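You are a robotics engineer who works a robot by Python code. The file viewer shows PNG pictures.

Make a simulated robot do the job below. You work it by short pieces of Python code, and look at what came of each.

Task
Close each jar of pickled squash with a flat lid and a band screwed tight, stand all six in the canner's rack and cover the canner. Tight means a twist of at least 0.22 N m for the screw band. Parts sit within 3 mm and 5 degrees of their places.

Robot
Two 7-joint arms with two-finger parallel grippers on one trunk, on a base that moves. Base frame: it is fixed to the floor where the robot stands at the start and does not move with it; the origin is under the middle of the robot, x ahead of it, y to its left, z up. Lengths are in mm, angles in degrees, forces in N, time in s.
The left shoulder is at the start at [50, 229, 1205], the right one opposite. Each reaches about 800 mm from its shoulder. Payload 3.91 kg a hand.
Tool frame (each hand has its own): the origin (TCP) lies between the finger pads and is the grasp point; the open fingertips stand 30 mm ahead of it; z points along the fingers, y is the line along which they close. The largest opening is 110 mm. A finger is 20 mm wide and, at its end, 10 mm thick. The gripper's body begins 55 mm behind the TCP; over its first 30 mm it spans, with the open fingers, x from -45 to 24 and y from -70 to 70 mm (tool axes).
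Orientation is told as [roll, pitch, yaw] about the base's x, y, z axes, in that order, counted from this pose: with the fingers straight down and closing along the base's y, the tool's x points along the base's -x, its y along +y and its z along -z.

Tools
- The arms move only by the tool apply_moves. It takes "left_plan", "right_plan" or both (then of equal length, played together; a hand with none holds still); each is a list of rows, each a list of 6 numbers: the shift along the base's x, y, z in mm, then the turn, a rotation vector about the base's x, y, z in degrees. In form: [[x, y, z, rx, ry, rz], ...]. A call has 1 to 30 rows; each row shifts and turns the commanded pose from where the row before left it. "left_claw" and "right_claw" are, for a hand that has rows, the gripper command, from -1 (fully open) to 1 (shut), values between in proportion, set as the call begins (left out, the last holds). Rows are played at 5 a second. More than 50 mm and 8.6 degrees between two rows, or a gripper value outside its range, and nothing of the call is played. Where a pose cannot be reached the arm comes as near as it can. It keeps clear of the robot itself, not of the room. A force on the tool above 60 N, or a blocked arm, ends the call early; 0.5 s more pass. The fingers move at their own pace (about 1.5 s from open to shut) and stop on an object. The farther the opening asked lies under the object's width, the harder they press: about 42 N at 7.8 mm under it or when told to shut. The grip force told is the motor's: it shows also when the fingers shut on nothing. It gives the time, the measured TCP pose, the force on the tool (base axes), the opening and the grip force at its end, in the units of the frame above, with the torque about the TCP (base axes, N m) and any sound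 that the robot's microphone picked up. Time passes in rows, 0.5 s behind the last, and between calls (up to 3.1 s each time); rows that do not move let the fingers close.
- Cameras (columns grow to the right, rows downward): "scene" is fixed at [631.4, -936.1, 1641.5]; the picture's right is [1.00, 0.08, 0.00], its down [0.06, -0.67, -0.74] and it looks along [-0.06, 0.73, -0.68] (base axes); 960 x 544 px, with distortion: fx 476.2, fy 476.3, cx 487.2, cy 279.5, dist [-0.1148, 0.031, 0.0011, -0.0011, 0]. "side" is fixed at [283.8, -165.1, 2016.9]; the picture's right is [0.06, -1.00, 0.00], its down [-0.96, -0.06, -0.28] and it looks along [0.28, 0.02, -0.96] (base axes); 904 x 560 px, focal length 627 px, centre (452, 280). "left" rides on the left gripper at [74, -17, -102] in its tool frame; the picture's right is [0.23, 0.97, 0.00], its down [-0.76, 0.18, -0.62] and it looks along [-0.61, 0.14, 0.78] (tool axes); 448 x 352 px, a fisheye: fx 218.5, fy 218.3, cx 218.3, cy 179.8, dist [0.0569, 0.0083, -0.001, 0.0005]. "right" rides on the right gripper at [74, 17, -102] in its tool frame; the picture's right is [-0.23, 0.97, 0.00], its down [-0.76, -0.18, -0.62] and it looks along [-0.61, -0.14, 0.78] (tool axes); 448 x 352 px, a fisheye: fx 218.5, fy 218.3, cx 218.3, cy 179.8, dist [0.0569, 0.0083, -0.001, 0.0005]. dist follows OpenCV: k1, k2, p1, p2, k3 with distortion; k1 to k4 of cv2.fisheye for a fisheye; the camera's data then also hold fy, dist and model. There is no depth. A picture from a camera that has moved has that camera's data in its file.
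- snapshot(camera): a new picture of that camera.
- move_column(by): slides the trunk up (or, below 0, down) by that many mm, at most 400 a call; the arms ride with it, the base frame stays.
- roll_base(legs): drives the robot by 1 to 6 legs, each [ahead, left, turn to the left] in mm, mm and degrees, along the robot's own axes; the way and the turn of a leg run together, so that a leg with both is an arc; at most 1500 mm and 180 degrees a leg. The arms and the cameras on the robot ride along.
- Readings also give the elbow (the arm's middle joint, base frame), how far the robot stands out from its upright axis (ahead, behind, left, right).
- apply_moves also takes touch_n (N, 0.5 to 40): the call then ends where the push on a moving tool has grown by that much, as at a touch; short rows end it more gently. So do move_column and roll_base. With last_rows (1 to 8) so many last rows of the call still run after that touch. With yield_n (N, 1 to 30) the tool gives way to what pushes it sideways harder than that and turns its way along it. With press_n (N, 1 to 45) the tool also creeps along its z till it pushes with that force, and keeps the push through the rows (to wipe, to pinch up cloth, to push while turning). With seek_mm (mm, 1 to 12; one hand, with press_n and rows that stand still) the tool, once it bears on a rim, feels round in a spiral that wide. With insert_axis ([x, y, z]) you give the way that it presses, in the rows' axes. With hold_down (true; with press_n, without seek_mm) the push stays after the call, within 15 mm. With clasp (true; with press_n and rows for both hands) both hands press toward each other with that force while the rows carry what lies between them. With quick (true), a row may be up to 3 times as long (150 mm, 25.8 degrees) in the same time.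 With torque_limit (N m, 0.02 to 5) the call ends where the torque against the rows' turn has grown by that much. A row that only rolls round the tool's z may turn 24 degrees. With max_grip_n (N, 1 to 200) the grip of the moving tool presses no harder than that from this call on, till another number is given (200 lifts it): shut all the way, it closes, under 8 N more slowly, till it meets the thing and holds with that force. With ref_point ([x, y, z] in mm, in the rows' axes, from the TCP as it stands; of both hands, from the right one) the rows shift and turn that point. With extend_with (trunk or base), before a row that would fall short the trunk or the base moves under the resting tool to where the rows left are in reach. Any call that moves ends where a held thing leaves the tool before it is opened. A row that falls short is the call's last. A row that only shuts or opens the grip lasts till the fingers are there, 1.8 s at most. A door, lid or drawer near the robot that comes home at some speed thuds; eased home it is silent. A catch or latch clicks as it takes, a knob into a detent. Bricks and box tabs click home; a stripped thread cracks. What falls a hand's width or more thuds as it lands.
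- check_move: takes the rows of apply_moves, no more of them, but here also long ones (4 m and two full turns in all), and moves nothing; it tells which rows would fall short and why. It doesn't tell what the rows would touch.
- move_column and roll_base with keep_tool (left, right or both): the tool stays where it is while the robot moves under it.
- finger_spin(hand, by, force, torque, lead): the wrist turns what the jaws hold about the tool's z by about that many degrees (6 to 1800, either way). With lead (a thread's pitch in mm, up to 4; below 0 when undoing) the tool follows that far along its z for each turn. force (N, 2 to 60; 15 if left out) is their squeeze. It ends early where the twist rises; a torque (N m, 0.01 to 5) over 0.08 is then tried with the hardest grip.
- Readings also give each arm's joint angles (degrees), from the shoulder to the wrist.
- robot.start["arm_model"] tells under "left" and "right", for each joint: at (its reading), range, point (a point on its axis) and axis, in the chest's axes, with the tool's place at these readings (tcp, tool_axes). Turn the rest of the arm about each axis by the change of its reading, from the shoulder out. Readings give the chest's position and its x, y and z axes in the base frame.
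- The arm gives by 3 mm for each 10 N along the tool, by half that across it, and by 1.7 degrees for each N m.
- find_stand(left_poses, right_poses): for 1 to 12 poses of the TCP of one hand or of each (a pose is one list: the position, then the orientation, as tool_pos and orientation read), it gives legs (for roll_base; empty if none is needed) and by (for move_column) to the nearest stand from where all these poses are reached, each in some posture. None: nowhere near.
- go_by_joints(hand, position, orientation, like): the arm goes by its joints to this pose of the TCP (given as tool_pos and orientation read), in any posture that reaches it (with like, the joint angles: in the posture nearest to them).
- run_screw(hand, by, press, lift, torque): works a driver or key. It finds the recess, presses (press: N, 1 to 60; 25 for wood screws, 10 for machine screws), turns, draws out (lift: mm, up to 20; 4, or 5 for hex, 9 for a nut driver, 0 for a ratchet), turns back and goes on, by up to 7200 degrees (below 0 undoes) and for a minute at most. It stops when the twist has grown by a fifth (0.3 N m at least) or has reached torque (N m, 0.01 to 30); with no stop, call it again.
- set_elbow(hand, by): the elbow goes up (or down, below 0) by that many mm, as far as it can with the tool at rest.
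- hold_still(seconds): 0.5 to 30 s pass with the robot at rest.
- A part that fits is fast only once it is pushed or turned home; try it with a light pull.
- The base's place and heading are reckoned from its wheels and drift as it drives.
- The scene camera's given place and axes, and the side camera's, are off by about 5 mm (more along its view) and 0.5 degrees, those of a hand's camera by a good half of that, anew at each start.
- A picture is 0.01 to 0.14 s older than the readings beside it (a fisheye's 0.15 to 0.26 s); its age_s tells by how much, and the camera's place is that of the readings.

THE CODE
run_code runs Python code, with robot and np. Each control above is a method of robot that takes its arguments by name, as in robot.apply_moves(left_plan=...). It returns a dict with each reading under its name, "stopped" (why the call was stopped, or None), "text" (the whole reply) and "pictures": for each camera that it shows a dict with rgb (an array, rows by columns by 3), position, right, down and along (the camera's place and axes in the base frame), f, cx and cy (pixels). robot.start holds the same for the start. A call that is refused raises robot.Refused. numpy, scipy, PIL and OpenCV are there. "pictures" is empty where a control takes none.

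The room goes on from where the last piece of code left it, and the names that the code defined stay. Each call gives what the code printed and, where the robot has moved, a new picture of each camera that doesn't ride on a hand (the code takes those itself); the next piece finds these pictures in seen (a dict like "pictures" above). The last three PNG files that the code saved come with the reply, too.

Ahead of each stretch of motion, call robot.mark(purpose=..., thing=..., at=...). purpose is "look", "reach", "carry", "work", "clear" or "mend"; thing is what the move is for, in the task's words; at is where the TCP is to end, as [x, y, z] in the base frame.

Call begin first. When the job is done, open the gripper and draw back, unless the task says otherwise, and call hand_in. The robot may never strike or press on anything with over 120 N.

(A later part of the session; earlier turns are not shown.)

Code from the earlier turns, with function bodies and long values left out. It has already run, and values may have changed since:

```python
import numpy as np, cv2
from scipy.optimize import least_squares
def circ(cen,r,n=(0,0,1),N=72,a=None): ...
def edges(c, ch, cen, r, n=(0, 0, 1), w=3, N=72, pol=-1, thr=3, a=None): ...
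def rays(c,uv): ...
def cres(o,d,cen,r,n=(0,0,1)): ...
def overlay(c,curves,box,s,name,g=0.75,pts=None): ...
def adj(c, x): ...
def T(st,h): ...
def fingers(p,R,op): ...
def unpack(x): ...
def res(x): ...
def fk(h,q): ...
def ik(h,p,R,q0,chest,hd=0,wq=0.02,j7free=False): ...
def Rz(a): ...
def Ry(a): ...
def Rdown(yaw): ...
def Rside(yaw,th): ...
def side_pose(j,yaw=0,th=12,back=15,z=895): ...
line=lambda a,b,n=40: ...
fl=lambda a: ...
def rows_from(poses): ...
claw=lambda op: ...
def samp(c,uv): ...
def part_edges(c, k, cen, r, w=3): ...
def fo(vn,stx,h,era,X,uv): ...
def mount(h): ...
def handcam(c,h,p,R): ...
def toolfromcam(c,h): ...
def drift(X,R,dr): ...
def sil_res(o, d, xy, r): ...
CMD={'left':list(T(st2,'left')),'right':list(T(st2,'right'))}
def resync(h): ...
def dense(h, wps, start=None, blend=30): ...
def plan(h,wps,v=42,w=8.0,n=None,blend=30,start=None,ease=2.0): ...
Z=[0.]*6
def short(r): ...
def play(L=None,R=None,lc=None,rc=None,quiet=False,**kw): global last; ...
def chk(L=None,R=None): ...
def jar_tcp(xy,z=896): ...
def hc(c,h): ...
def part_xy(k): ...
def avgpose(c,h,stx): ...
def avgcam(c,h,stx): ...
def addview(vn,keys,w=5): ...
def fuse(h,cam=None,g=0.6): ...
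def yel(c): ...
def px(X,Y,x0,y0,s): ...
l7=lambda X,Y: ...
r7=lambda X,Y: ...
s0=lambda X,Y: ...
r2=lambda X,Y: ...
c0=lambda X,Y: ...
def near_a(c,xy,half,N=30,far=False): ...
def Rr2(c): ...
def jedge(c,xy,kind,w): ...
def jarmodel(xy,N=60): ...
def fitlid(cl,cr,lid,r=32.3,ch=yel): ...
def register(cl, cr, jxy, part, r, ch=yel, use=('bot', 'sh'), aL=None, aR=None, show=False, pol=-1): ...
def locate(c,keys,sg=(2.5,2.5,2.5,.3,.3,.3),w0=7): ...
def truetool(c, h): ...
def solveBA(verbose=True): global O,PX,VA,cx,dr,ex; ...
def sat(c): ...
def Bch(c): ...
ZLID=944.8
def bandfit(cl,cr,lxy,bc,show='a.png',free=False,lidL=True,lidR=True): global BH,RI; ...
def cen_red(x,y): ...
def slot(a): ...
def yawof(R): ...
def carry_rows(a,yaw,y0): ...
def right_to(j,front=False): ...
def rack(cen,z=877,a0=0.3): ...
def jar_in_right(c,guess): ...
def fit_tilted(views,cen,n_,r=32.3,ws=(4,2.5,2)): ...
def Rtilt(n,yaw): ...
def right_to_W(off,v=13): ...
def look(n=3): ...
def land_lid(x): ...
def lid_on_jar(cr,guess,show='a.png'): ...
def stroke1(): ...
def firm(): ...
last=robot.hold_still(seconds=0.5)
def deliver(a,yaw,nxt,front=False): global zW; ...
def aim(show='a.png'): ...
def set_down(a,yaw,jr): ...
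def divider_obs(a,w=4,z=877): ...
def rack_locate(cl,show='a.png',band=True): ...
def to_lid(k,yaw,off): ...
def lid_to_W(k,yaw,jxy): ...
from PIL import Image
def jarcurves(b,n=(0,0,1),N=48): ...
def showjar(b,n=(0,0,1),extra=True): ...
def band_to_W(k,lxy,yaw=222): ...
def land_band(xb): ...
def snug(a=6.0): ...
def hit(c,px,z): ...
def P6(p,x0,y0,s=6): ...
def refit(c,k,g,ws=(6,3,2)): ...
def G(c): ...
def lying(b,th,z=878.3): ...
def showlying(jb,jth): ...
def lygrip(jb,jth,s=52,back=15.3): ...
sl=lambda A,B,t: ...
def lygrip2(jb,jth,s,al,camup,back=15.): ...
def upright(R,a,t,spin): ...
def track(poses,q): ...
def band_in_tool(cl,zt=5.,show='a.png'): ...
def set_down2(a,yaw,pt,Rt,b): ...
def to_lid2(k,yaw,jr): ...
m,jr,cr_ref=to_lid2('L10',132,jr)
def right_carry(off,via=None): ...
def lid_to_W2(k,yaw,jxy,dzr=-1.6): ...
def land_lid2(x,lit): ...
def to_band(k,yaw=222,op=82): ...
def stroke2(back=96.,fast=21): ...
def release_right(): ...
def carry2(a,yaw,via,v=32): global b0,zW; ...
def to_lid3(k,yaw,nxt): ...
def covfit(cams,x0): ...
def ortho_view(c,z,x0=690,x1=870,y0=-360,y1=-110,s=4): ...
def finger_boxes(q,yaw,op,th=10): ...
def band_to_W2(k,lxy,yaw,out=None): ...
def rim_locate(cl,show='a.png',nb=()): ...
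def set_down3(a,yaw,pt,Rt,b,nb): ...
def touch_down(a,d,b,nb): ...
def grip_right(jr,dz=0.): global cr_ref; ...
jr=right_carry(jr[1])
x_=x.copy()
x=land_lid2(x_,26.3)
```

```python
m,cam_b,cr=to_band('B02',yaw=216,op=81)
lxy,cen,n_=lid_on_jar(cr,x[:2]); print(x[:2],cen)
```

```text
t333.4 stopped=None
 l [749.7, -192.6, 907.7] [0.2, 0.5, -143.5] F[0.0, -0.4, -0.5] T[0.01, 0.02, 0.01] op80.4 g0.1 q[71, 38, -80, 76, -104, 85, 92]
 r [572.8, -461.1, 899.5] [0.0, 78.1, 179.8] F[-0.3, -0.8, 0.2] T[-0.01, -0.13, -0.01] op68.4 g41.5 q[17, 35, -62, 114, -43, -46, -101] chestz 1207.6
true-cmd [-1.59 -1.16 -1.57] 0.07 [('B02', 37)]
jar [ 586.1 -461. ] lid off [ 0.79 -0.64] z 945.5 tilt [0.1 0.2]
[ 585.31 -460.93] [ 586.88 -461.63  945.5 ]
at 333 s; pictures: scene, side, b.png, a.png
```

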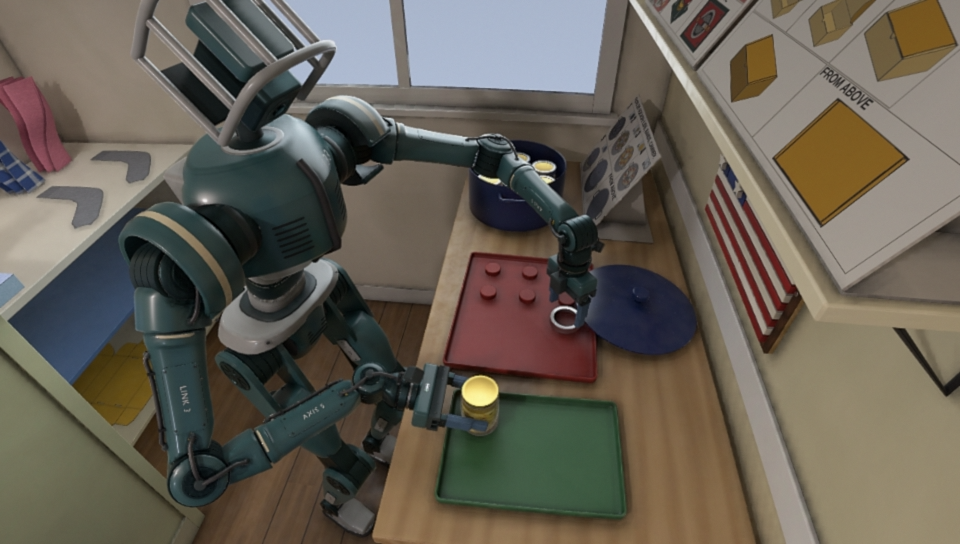

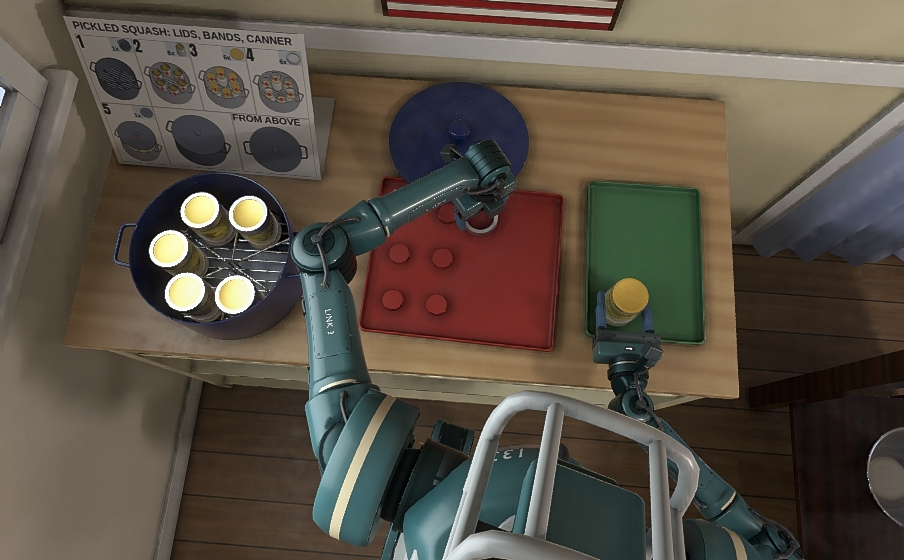

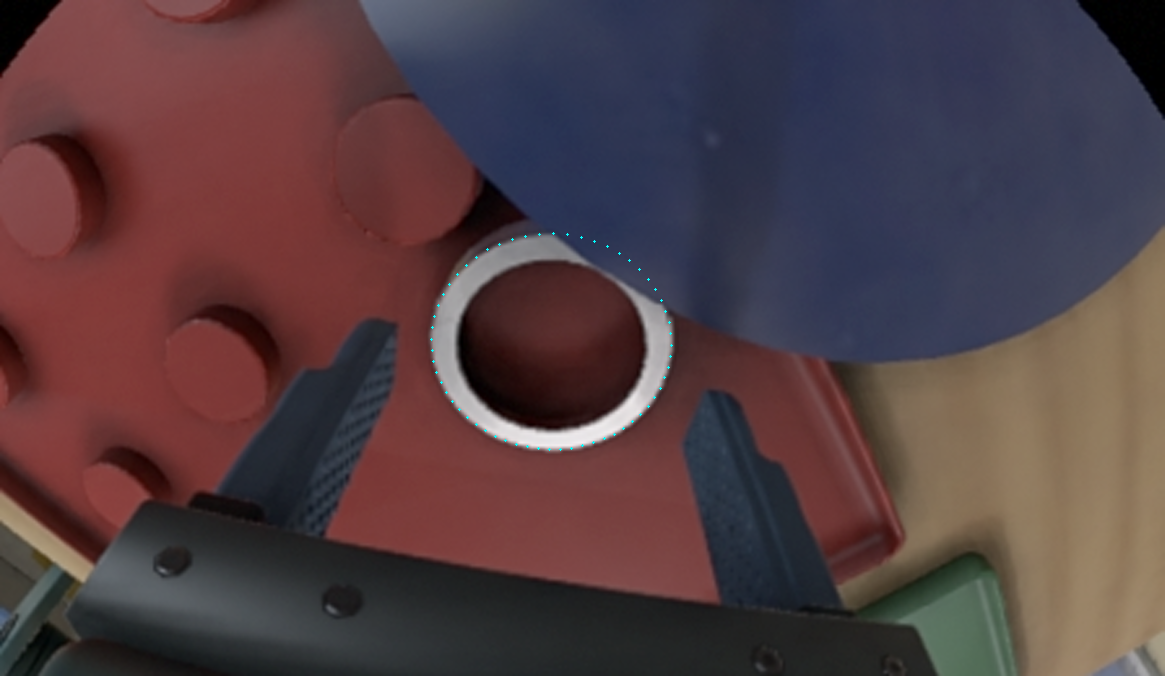

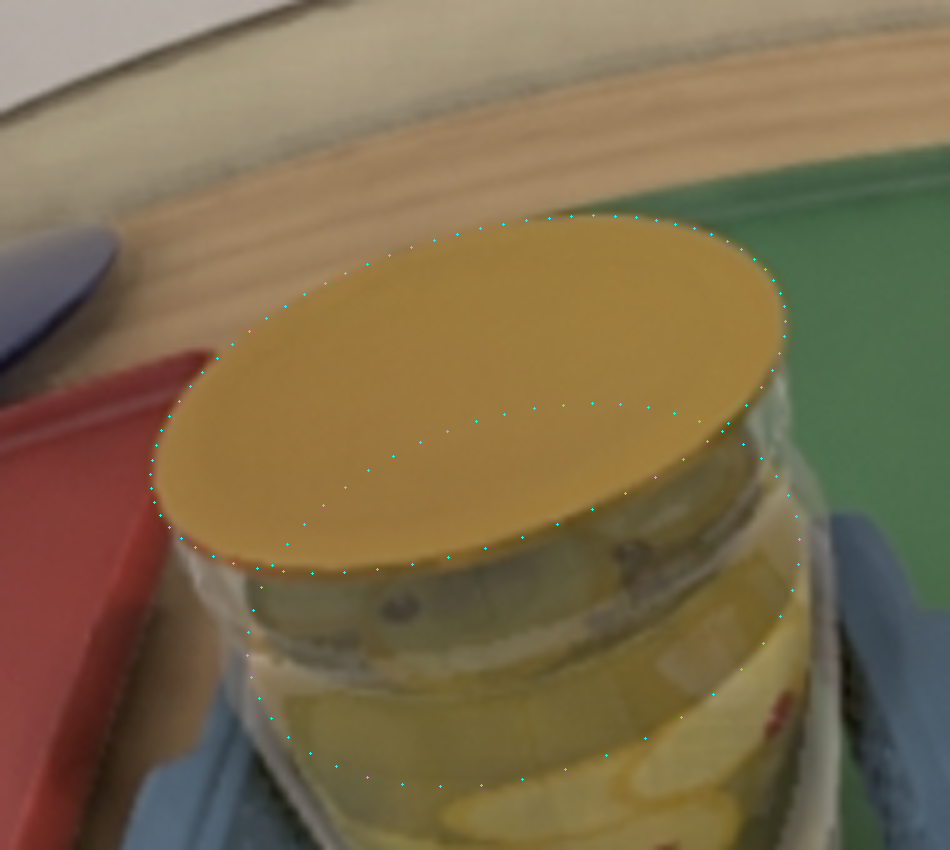

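```python
CMD['left'][0]=CMD['left'][0]+[1.0,0.8,0.3]
lxy=np.array([585.6,-461.3])
xb,pt,Rt=band_to_W2('B02',lxy,216,out=(-12,-5))
```

```text
t335.7 stopped=None
 l [750.6, -191.6, 877.5] [-0.1, 0.0, -144.2] F[-0.4, 0.9, 0.8] T[-0.02, 0.01, 0.0] op70.9 g42.1 q[69, 36, -81, 73, -105, 82, 90]
 r [572.8, -461.1, 899.5] [-0.3, 78.1, 179.7] F[-0.3, 0.0, -1.8] T[-0.04, -0.06, 0.01] op68.4 g41.2 q[17, 35, -62, 114, -43, -46, -101] chestz 1207.6
t339.5 stopped=None
 l [585.4, -461.4, 985.5] [-0.2, 0.1, -105.0] F[-0.1, -0.3, -0.3] T[0.03, 0.01, -0.02] op70.9 g41.4 q[79, -1, -79, 72, -104, 96, 164]
 r [573.0, -461.0, 899.5] [-0.3, 78.1, 179.7] F[-0.5, 0.3, 0.0] T[0.03, -0.09, 0.06] op68.4 g41.5 q[17, 35, -62, 114, -43, -47, -101] chestz 1203.9
lid [ 585.5 -461.5] band [ 585.4 -460.4  967.7] tilt [0.1 0.2] off [-0.15  1.19] h,ri [15.7 27.8] res 0.24 [('top', 50), ('in', 60), ('lid', 36), ('low', 30), ('top', 14), ('lid', 25), ('sh', 23)]
 band in tool [ 0.9 -0.1 18.2] tool [ 585.2 -461.3  985.9]
at 339 s; pictures: scene, side, c.png
```

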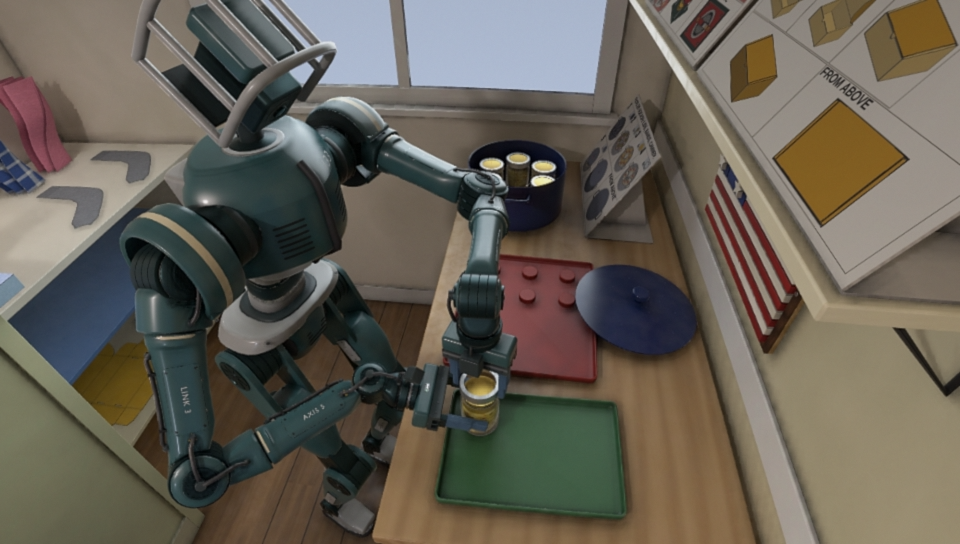

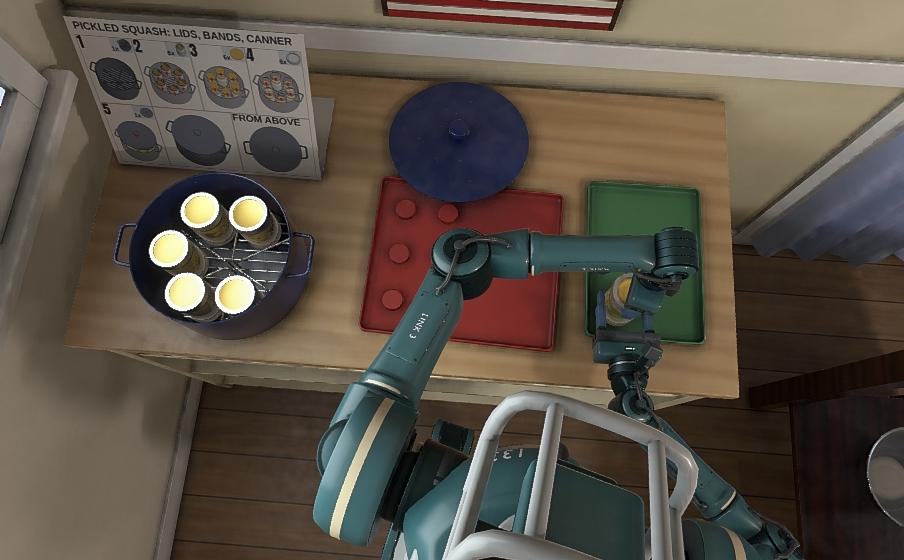

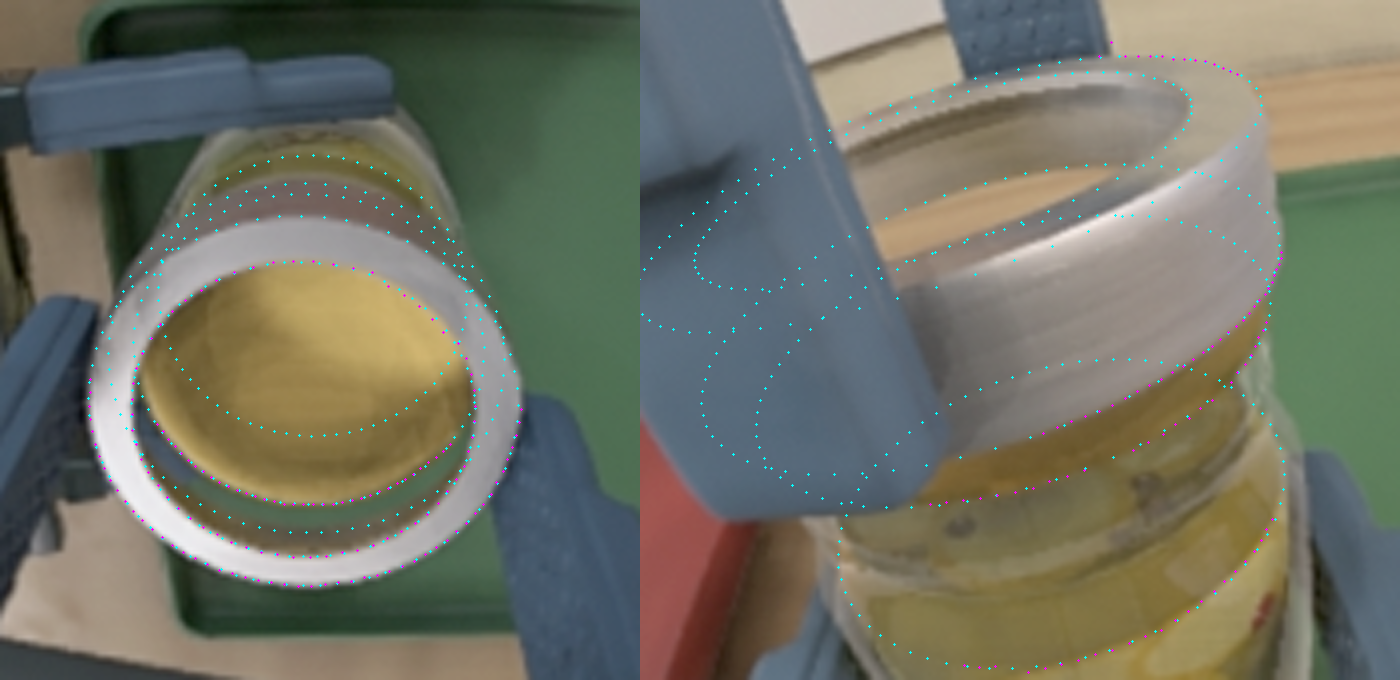

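```python
xb_=xb.copy(); xb_[:2]+=[0.4,0.4]
xb2,pt,Rt=land_band(xb_)
```

```text
t340.9 stopped=stopped in row 5 (left hand): the force on the tool changed by as much as was asked; the commanded pose now lies on the row's line, as far along as the tool got
 l [586.3, -462.5, 976.3] [-0.2, 0.1, -105.1] F[0.3, 0.5, 0.5] T[0.01, 0.03, 0.03] op70.9 g41.8 q[78, -1, -80, 71, -105, 96, 163]
 r [572.9, -461.0, 899.5] [-0.3, 78.1, 179.7] F[0.1, -0.4, -3.1] T[-0.03, 0.03, -0.02] op68.4 g41.9 q[17, 36, -62, 114, -43, -47, -101] chestz 1203.8
  ! stopped in row 5 (left hand): the force on the tool changed by as much as was asked; the commanded pose now lies on the row's line, as far along as the tool got
lid [ 589.2 -461. ] band [ 584.  -461.7  957.4] tilt [-0.   0.2] off [-5.17 -0.67] h,ri [15.7 27.8] res 0.25 [('top', 50), ('in', 60), ('low', 23), ('top', 8), ('sh', 23)]
 band in tool [ 0.9 -0.1 18.3] tool [ 583.9 -462.5  975.7]
at 341 s; pictures: scene, side, c.png
```

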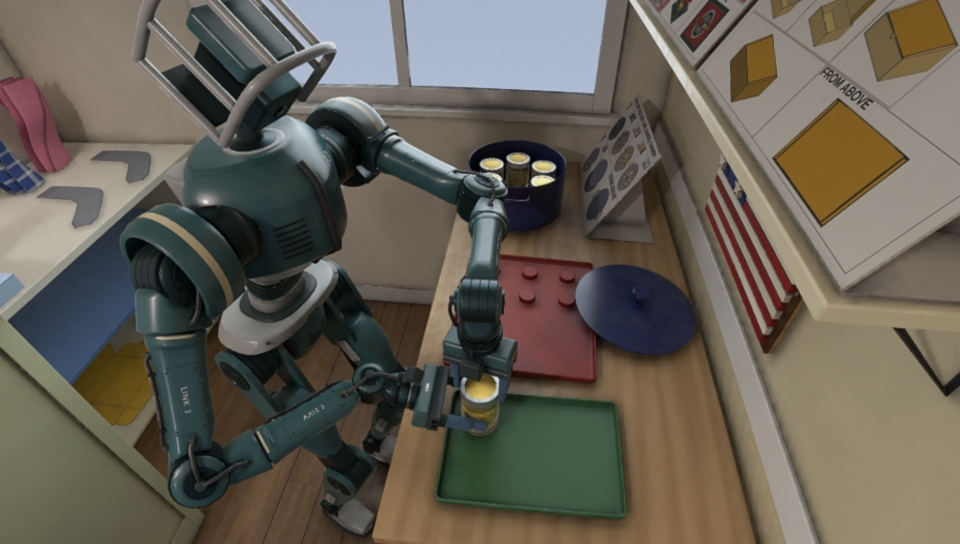

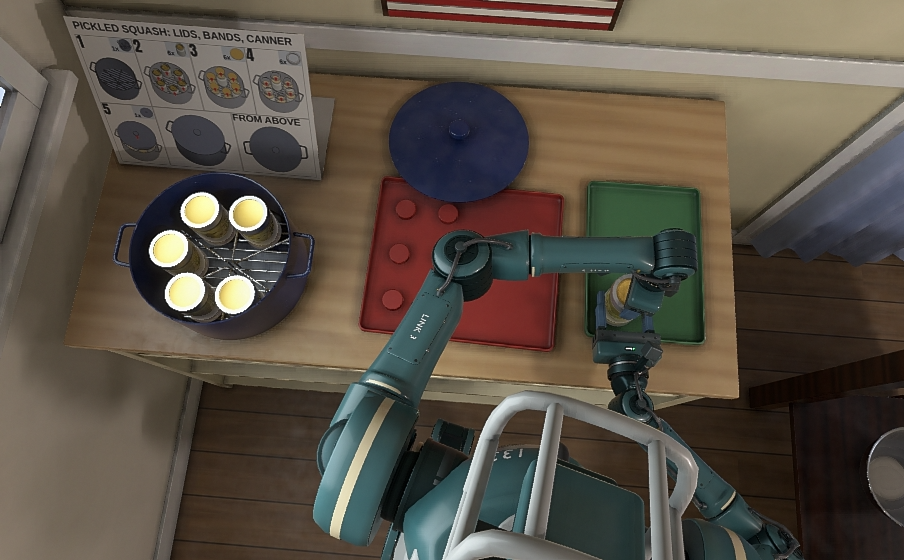

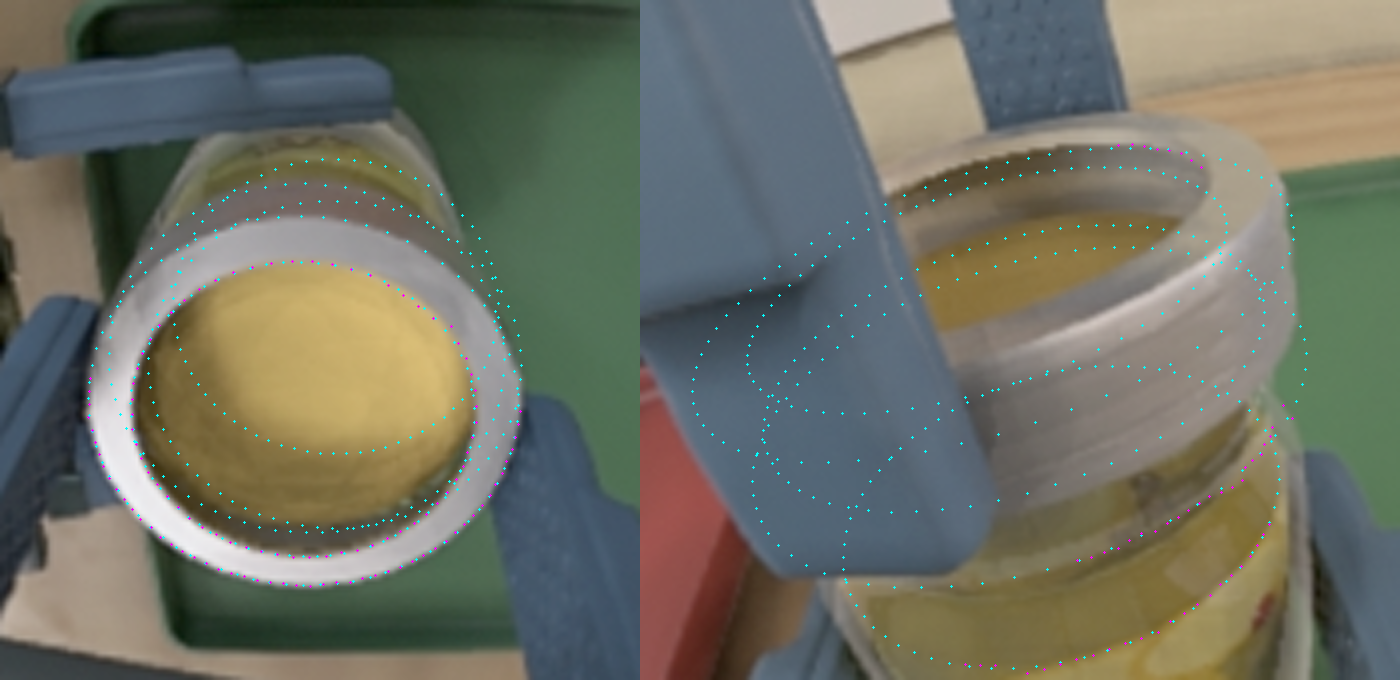

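```python
cl,cr=look(4)
xb2,pt,Rt=bandfit(cl,cr,np.array([585.8,-461.3]),[586.2,-461.6,958],show='c.png',lidL=False,lidR=False)
a=adj(cl,xb2[7:13]); e=edges(a,sat(a),[585.8,-461.4,ZLID],32.3,w=4,thr=4,a=near_a(a,xb2[:2],50,30,far=True)); d=rays(a,e)
s=least_squares(lambda p:cres(a['position'],d,[p[0],p[1],ZLID],32.3),[585.8,-461.4],loss='cauchy',f_scale=0.4); print('lid from left cam',s.x,len(e),np.median(np.abs(s.fun)))
i1=overlay(a,[circ([*s.x,ZLID],32.3)],(145,90,275,210),7,None,0.7,pts=e); i2=overlay(cr,[],(140,30,290,150),7,None,0.7); Image.fromarray(np.hstack([i1,i2])).save('a.png')
```

```text
lid [ 585.4 -460.9] band [ 586.1 -461.7  959.4] tilt [0.2 0.2] off [ 0.7  -0.78] h,ri [15.7 27.8] res 0.21 [('top', 50), ('in', 60), ('low', 30), ('top', 14), ('sh', 24)]
 band in tool [ 1.  -0.  18.1] tool [ 586.  -462.7  977.5]
lid from left cam [ 585.1  -461.65] 28 0.1566865767364085
at 341 s; pictures: c.png, a.png
```

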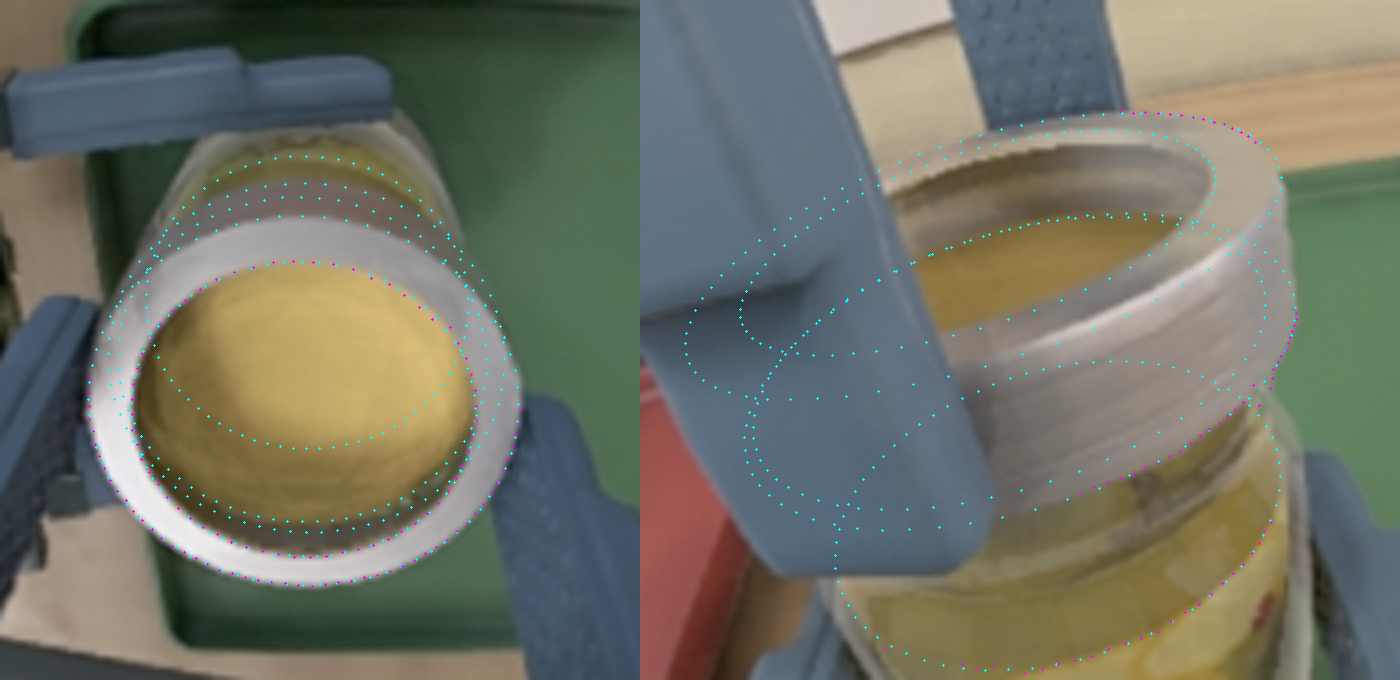

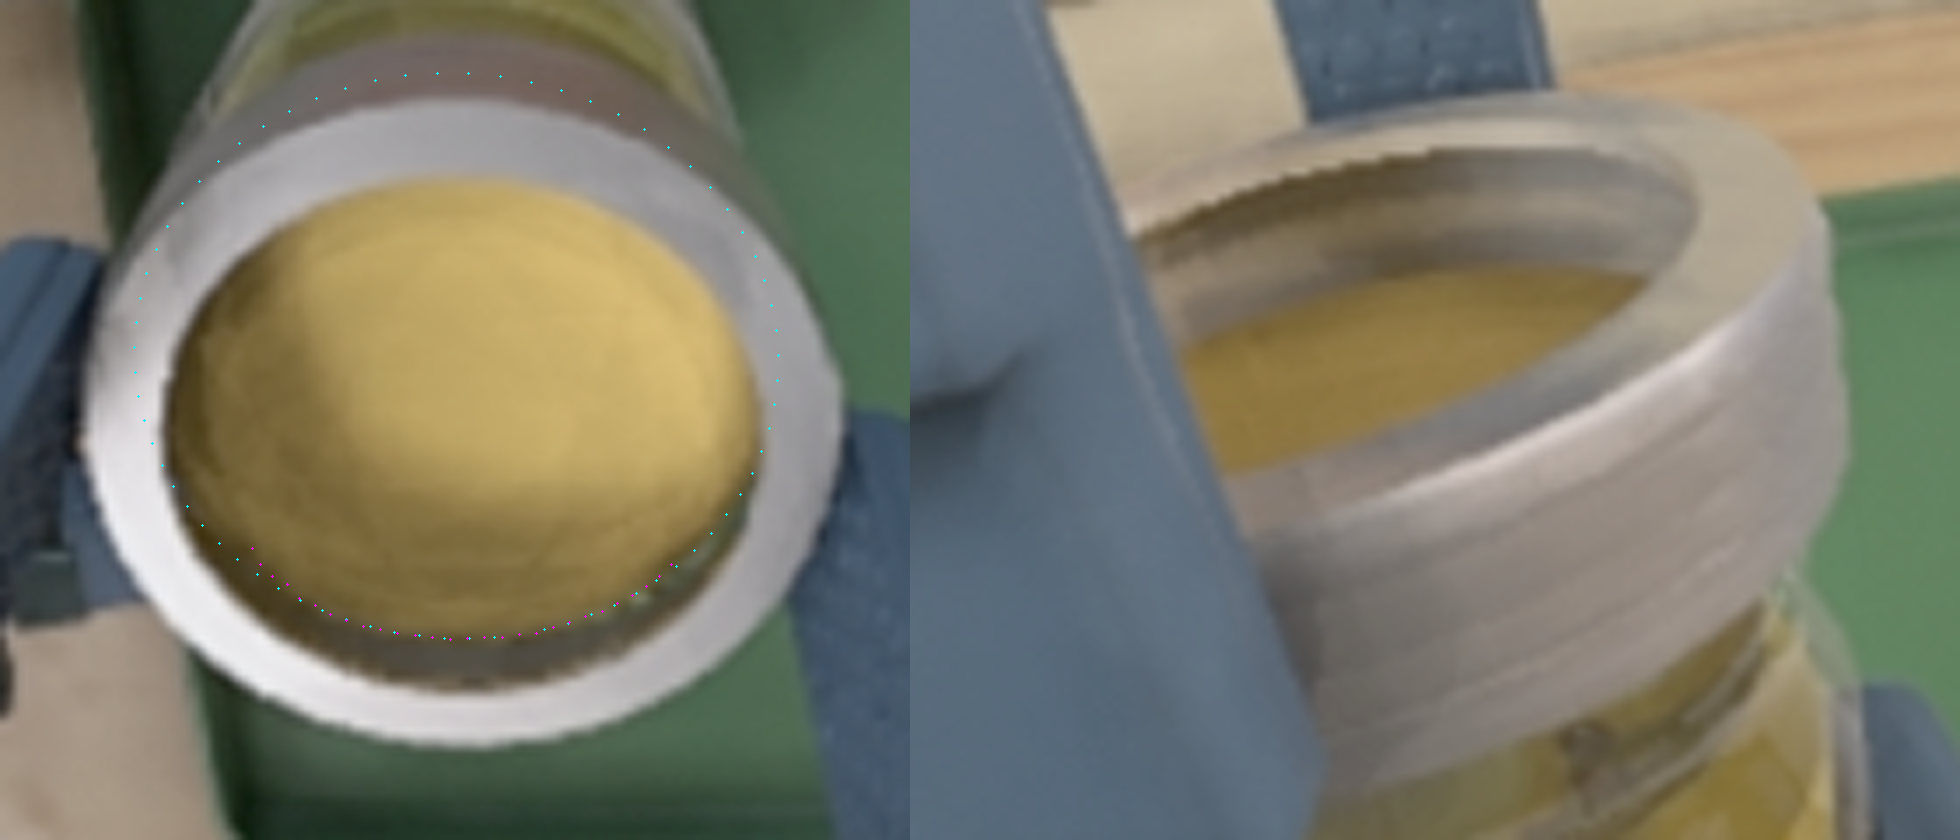

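```python
play([[-0.9,0.45,0.2,0,0,0],Z]+[[0,0,-1.5,0,0,0]]*6,touch_n=5)
cl,cr=look(3); zg=last['left_tool_pos'][2]-18.1+0.5
xb2,pt,Rt=bandfit(cl,cr,np.array([585.6,-461.2]),[585.4,-461.4,zg],show='c.png',lidL=False,lidR=False)
```

```text
t342.9 stopped=None
 l [584.8, -461.7, 970.4] [-0.1, 0.0, -105.1] F[-0.6, -1.3, 4.5] T[-0.04, 0.0, 0.03] op70.9 g41.6 q[77, -1, -80, 72, -105, 95, 164]
 r [573.0, -460.9, 899.5] [0.0, 78.2, 179.8] F[-0.3, 1.7, -5.0] T[-0.05, -0.03, 0.04] op68.4 g41.6 q[17, 35, -62, 114, -43, -47, -101] chestz 1204.0
lid [ 586.1 -461.3] band [ 584.4 -461.8  952.9] tilt [0.3 0.1] off [-1.64 -0.44] h,ri [15.7 27.8] res 0.2 [('top', 50), ('in', 60), ('low', 28), ('top', 12), ('sh', 27)]
 band in tool [ 0.9  0.  18. ] tool [ 584.2 -462.7  970.9]
at 343 s; pictures: scene, side, c.png
```

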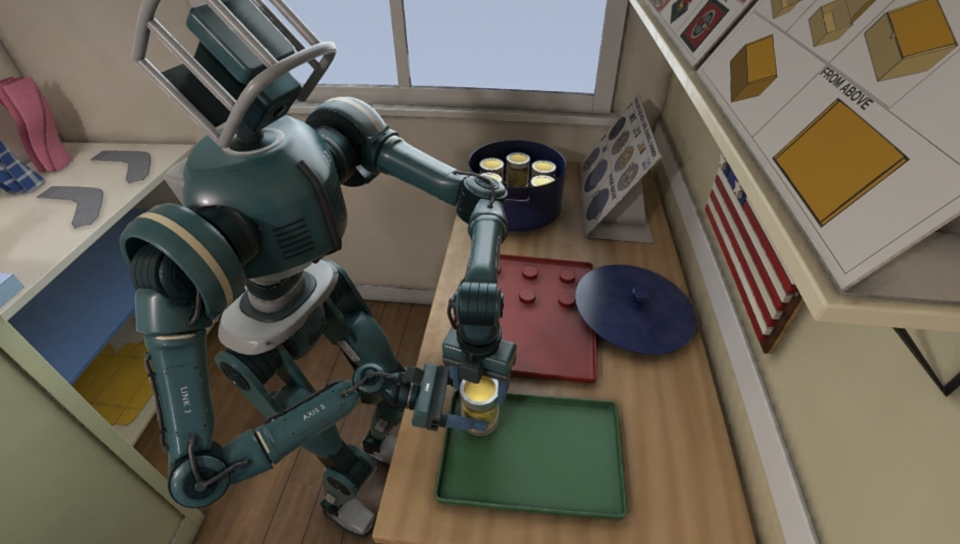

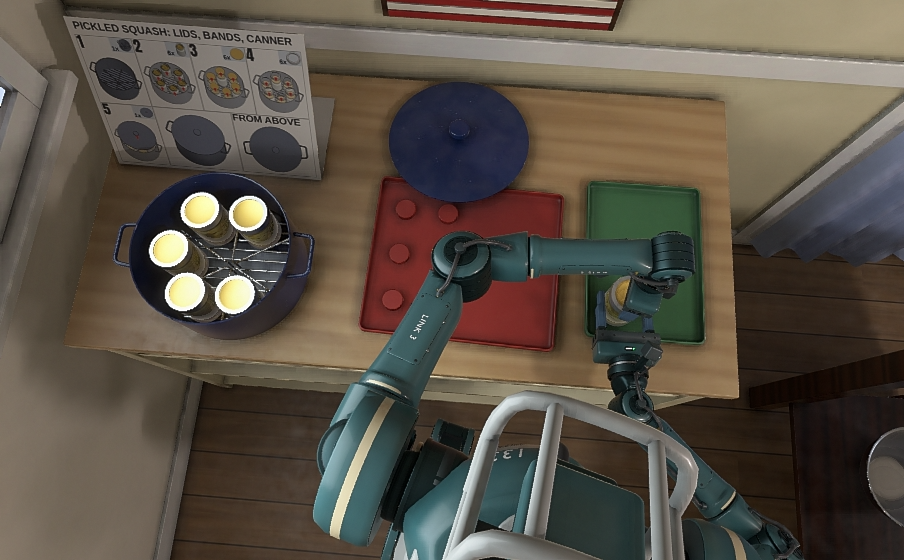

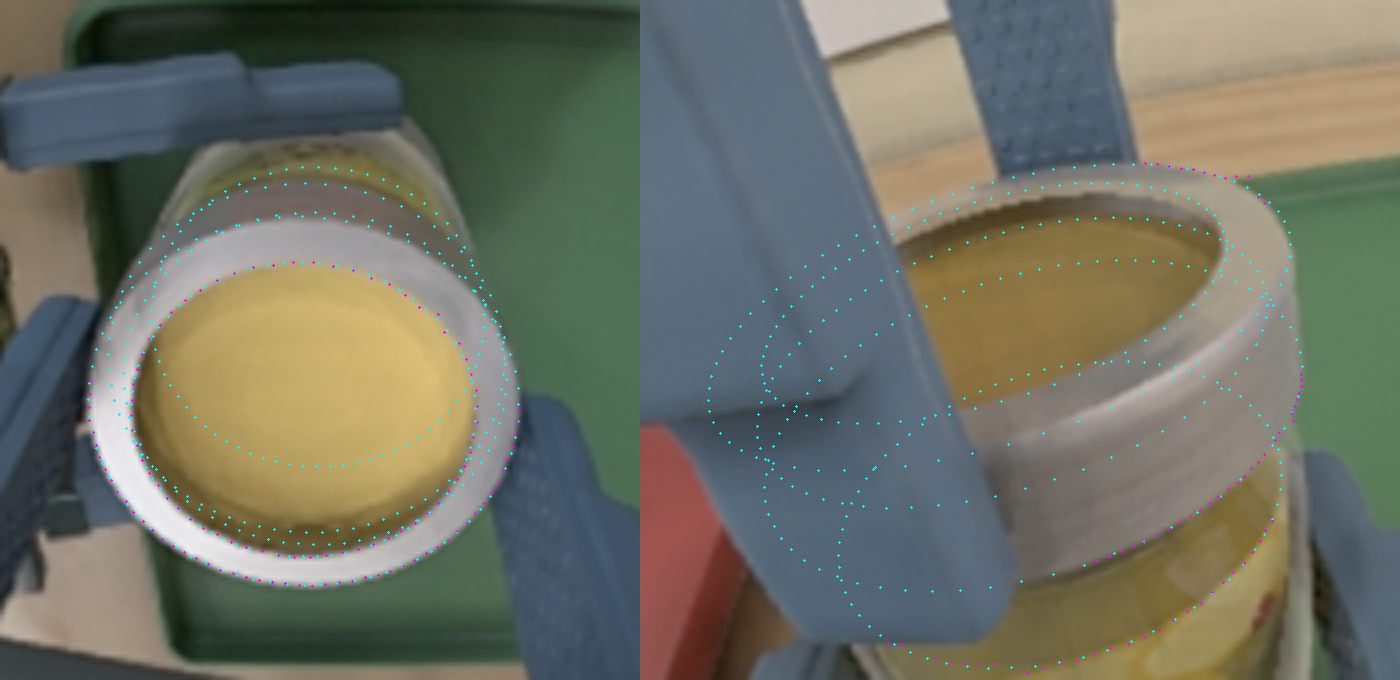

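```python
robot.mark(purpose='work',thing='screw band',at=fl([*lxy,953]))
ya=last['left_orientation'][2]
r=stroke1(); t1=(ya-last['left_orientation'][2])%360; print(t1)
if not r['stopped']:
    z0=last['left_tool_pos'][2]; dz=953-(z0-1.5)
    play([Z,Z]+[[0,0,0,0,0,101/5]]*5+[[0,0,dz/2,0,0,0]]*2,lc=claw(80),quiet=True)
    play([Z],lc=1.0); y0=last['left_orientation'][2]
    n=int((358-t1)/5)
    r=play([[0,0,0,0,0,-(358-t1)/n]]*n+[[0,0,0,0,0,-2.0]]*(16-n+6),torque_limit=0.55)
    print('total',t1+(y0-last['left_orientation'][2])%360)
```

```text
t346.9 stopped=None
 l [584.9, -461.2, 965.0] [-0.2, -0.3, -72.8] F[0.6, -1.8, 4.7] T[-0.01, 0.12, 0.05] op70.9 g41.8 q[86, 0, -93, 72, -93, 85, -163]
 r [572.6, -460.8, 899.5] [0.4, 78.2, -179.9] F[0.0, 1.5, -4.7] T[-0.09, -0.01, 0.0] op68.4 g41.7 q[17, 35, -62, 114, -43, -47, -101] chestz 1203.9
327.7
t350.4 stopped=None
 l [584.2, -461.5, 953.0] [-0.1, -0.2, 28.2] F[-1.2, 0.1, 0.0] T[-0.02, 0.04, -0.02] op69.0 g42.1 q[84, 0, -93, 72, -95, 86, -62]
 r [573.2, -461.1, 899.6] [-0.3, 78.1, 179.6] F[0.5, 1.3, -3.8] T[-0.01, 0.02, 0.04] op68.4 g41.6 q[17, 36, -62, 114, -42, -47, -101] chestz 1203.9
t353.6 stopped=stopped in row 12 (left hand): the torque grew by the amount asked; the commanded pose is now the measured one
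 l [584.7, -461.0, 952.6] [-0.1, 0.0, -12.0] F[0.3, 0.6, 0.5] T[0.01, 0.03, -0.02] op69.0 g42.3 q[84, 0, -94, 72, -94, 85, -102]
 r [573.7, -459.8, 898.7] [-0.3, 77.9, 178.7] F[0.2, -0.8, -2.6] T[0.04, -0.01, 0.02] op68.4 g42.0 q[17, 35, -62, 114, -42, -48, -101] chestz 1203.9
  ! stopped in row 12 (left hand): the torque grew by the amount asked; the commanded pose is now the measured one
total 367.9
at 354 s; pictures: scene, side
```

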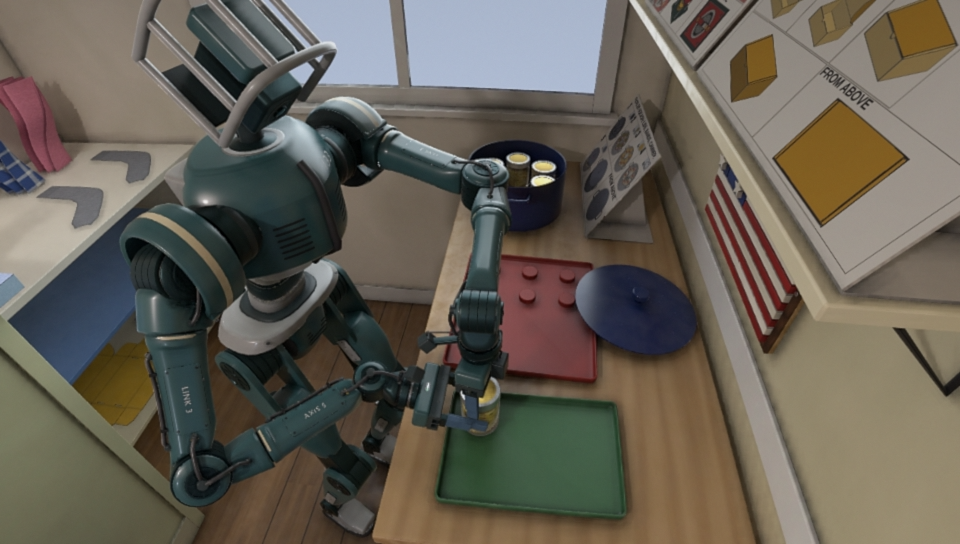

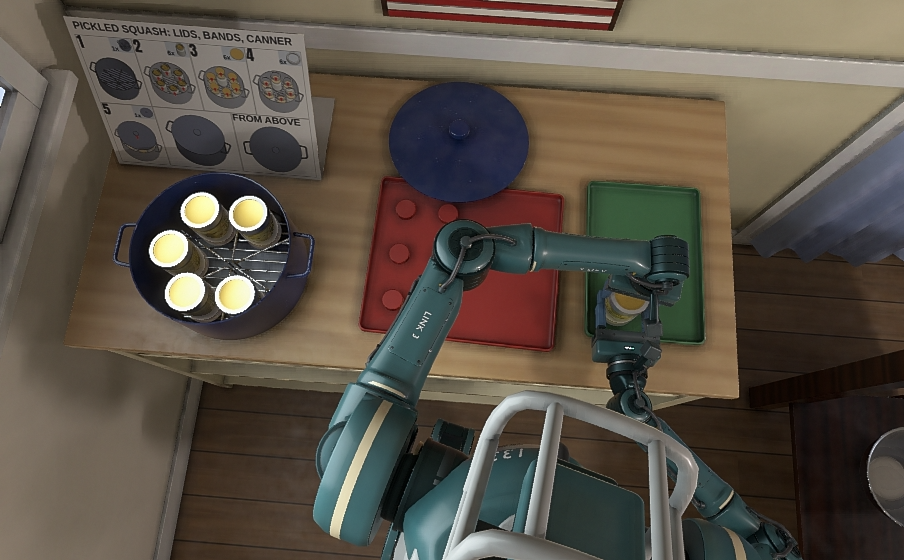

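```python
tq=snug(3.0)
```

```text
t355.0 stopped=None
 l [584.9, -461.9, 954.3] [-0.2, 0.3, -13.3] F[1.0, 0.4, 0.2] T[-0.05, -0.05, 0.74] op69.0 g41.5 q[84, 0, -94, 71, -94, 85, -104]
 r [573.5, -462.9, 898.9] [0.3, 77.9, 178.6] F[0.2, -0.2, -3.1] T[0.04, 0.08, -0.77] op68.4 g41.8 q[17, 35, -62, 114, -43, -49, -102] chestz 1203.9
at 355 s; pictures: scene, side
```

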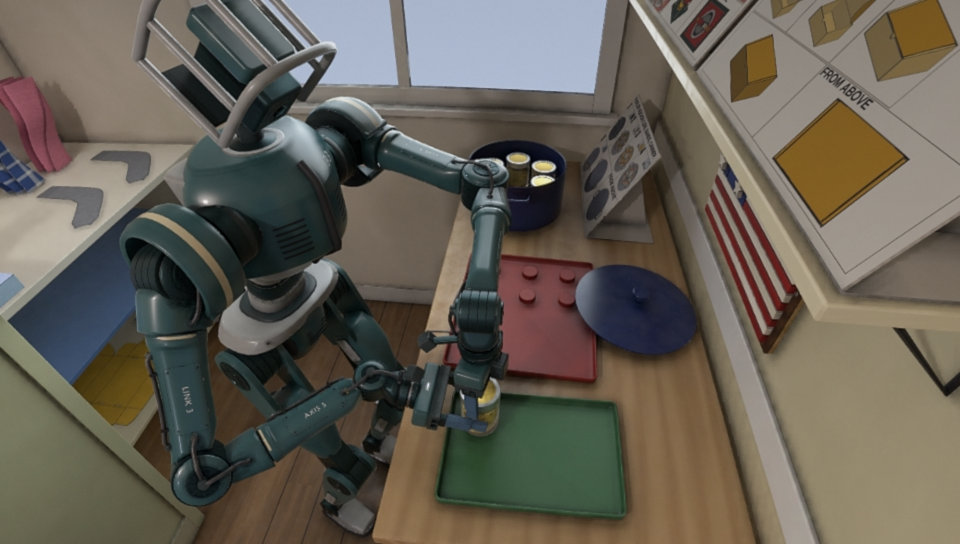

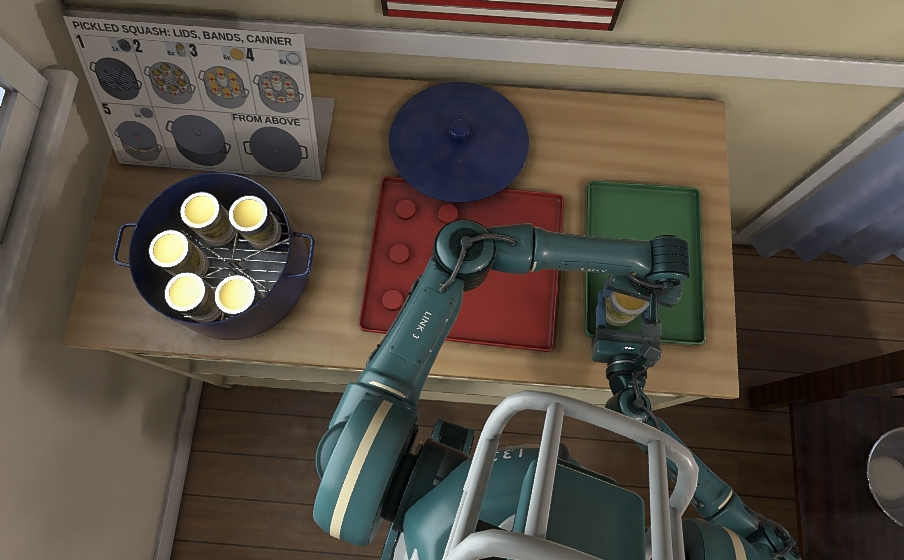

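```python
release_right()
print(slot(270))
pt,Rt,b=carry2(270,90,lambda p,zt:[(p[0],p[1],p[2]+105,.08,30),(597,-220,p[2]+132,.45,80),(608,10,zt,.82,50)],v=31)
cl,cr=look(3); a,pt,Rt=rim_locate(cl,nb=(30,90,150,210,330))
```

```text
t355.9 stopped=None
 l [584.4, -461.5, 954.2] [-0.1, 0.0, -14.8] F[0.1, 0.7, 0.5] T[0.09, -0.1, -0.01] op69.0 g41.5 q[84, 0, -94, 71, -94, 85, -105]
 r [574.0, -461.2, 898.9] [0.2, 77.9, 179.1] F[0.4, -0.1, -0.2] T[0.03, -0.03, 0.01] op91.6 g0.0 q[17, 35, -62, 114, -42, -48, -102] chestz 1203.9
[616.22 189.3 ]
band in tool before [-0.84  0.    6.37]
27
t361.8 stopped=None
 l [617.0, 189.4, 1114.2] [0.0, -0.1, 89.8] F[0.8, 0.0, -3.9] T[0.02, -0.03, -0.02] op69.0 g41.5 q[94, 100, -75, 99, -88, 109, -72]
 r [574.3, -461.4, 898.7] [0.5, 77.9, 179.2] F[-0.2, 0.1, -0.6] T[-0.04, -0.02, 0.05] op91.6 g0.0 q[17, 35, -62, 114, -42, -48, -102] chestz 1203.3
band in tool [ 1.51 -0.29  3.79]
divider pts [0 0 0 0 3 4] tool [ 615.2  191.3 1115.3] read [ 616.5  189.3 1114.3]
rim pts 70 res 0.14 tool [ 616.4  190.6 1114.3] read [ 616.5  189.3 1114.3]
at 362 s; pictures: scene, side, b.png, a.png
```

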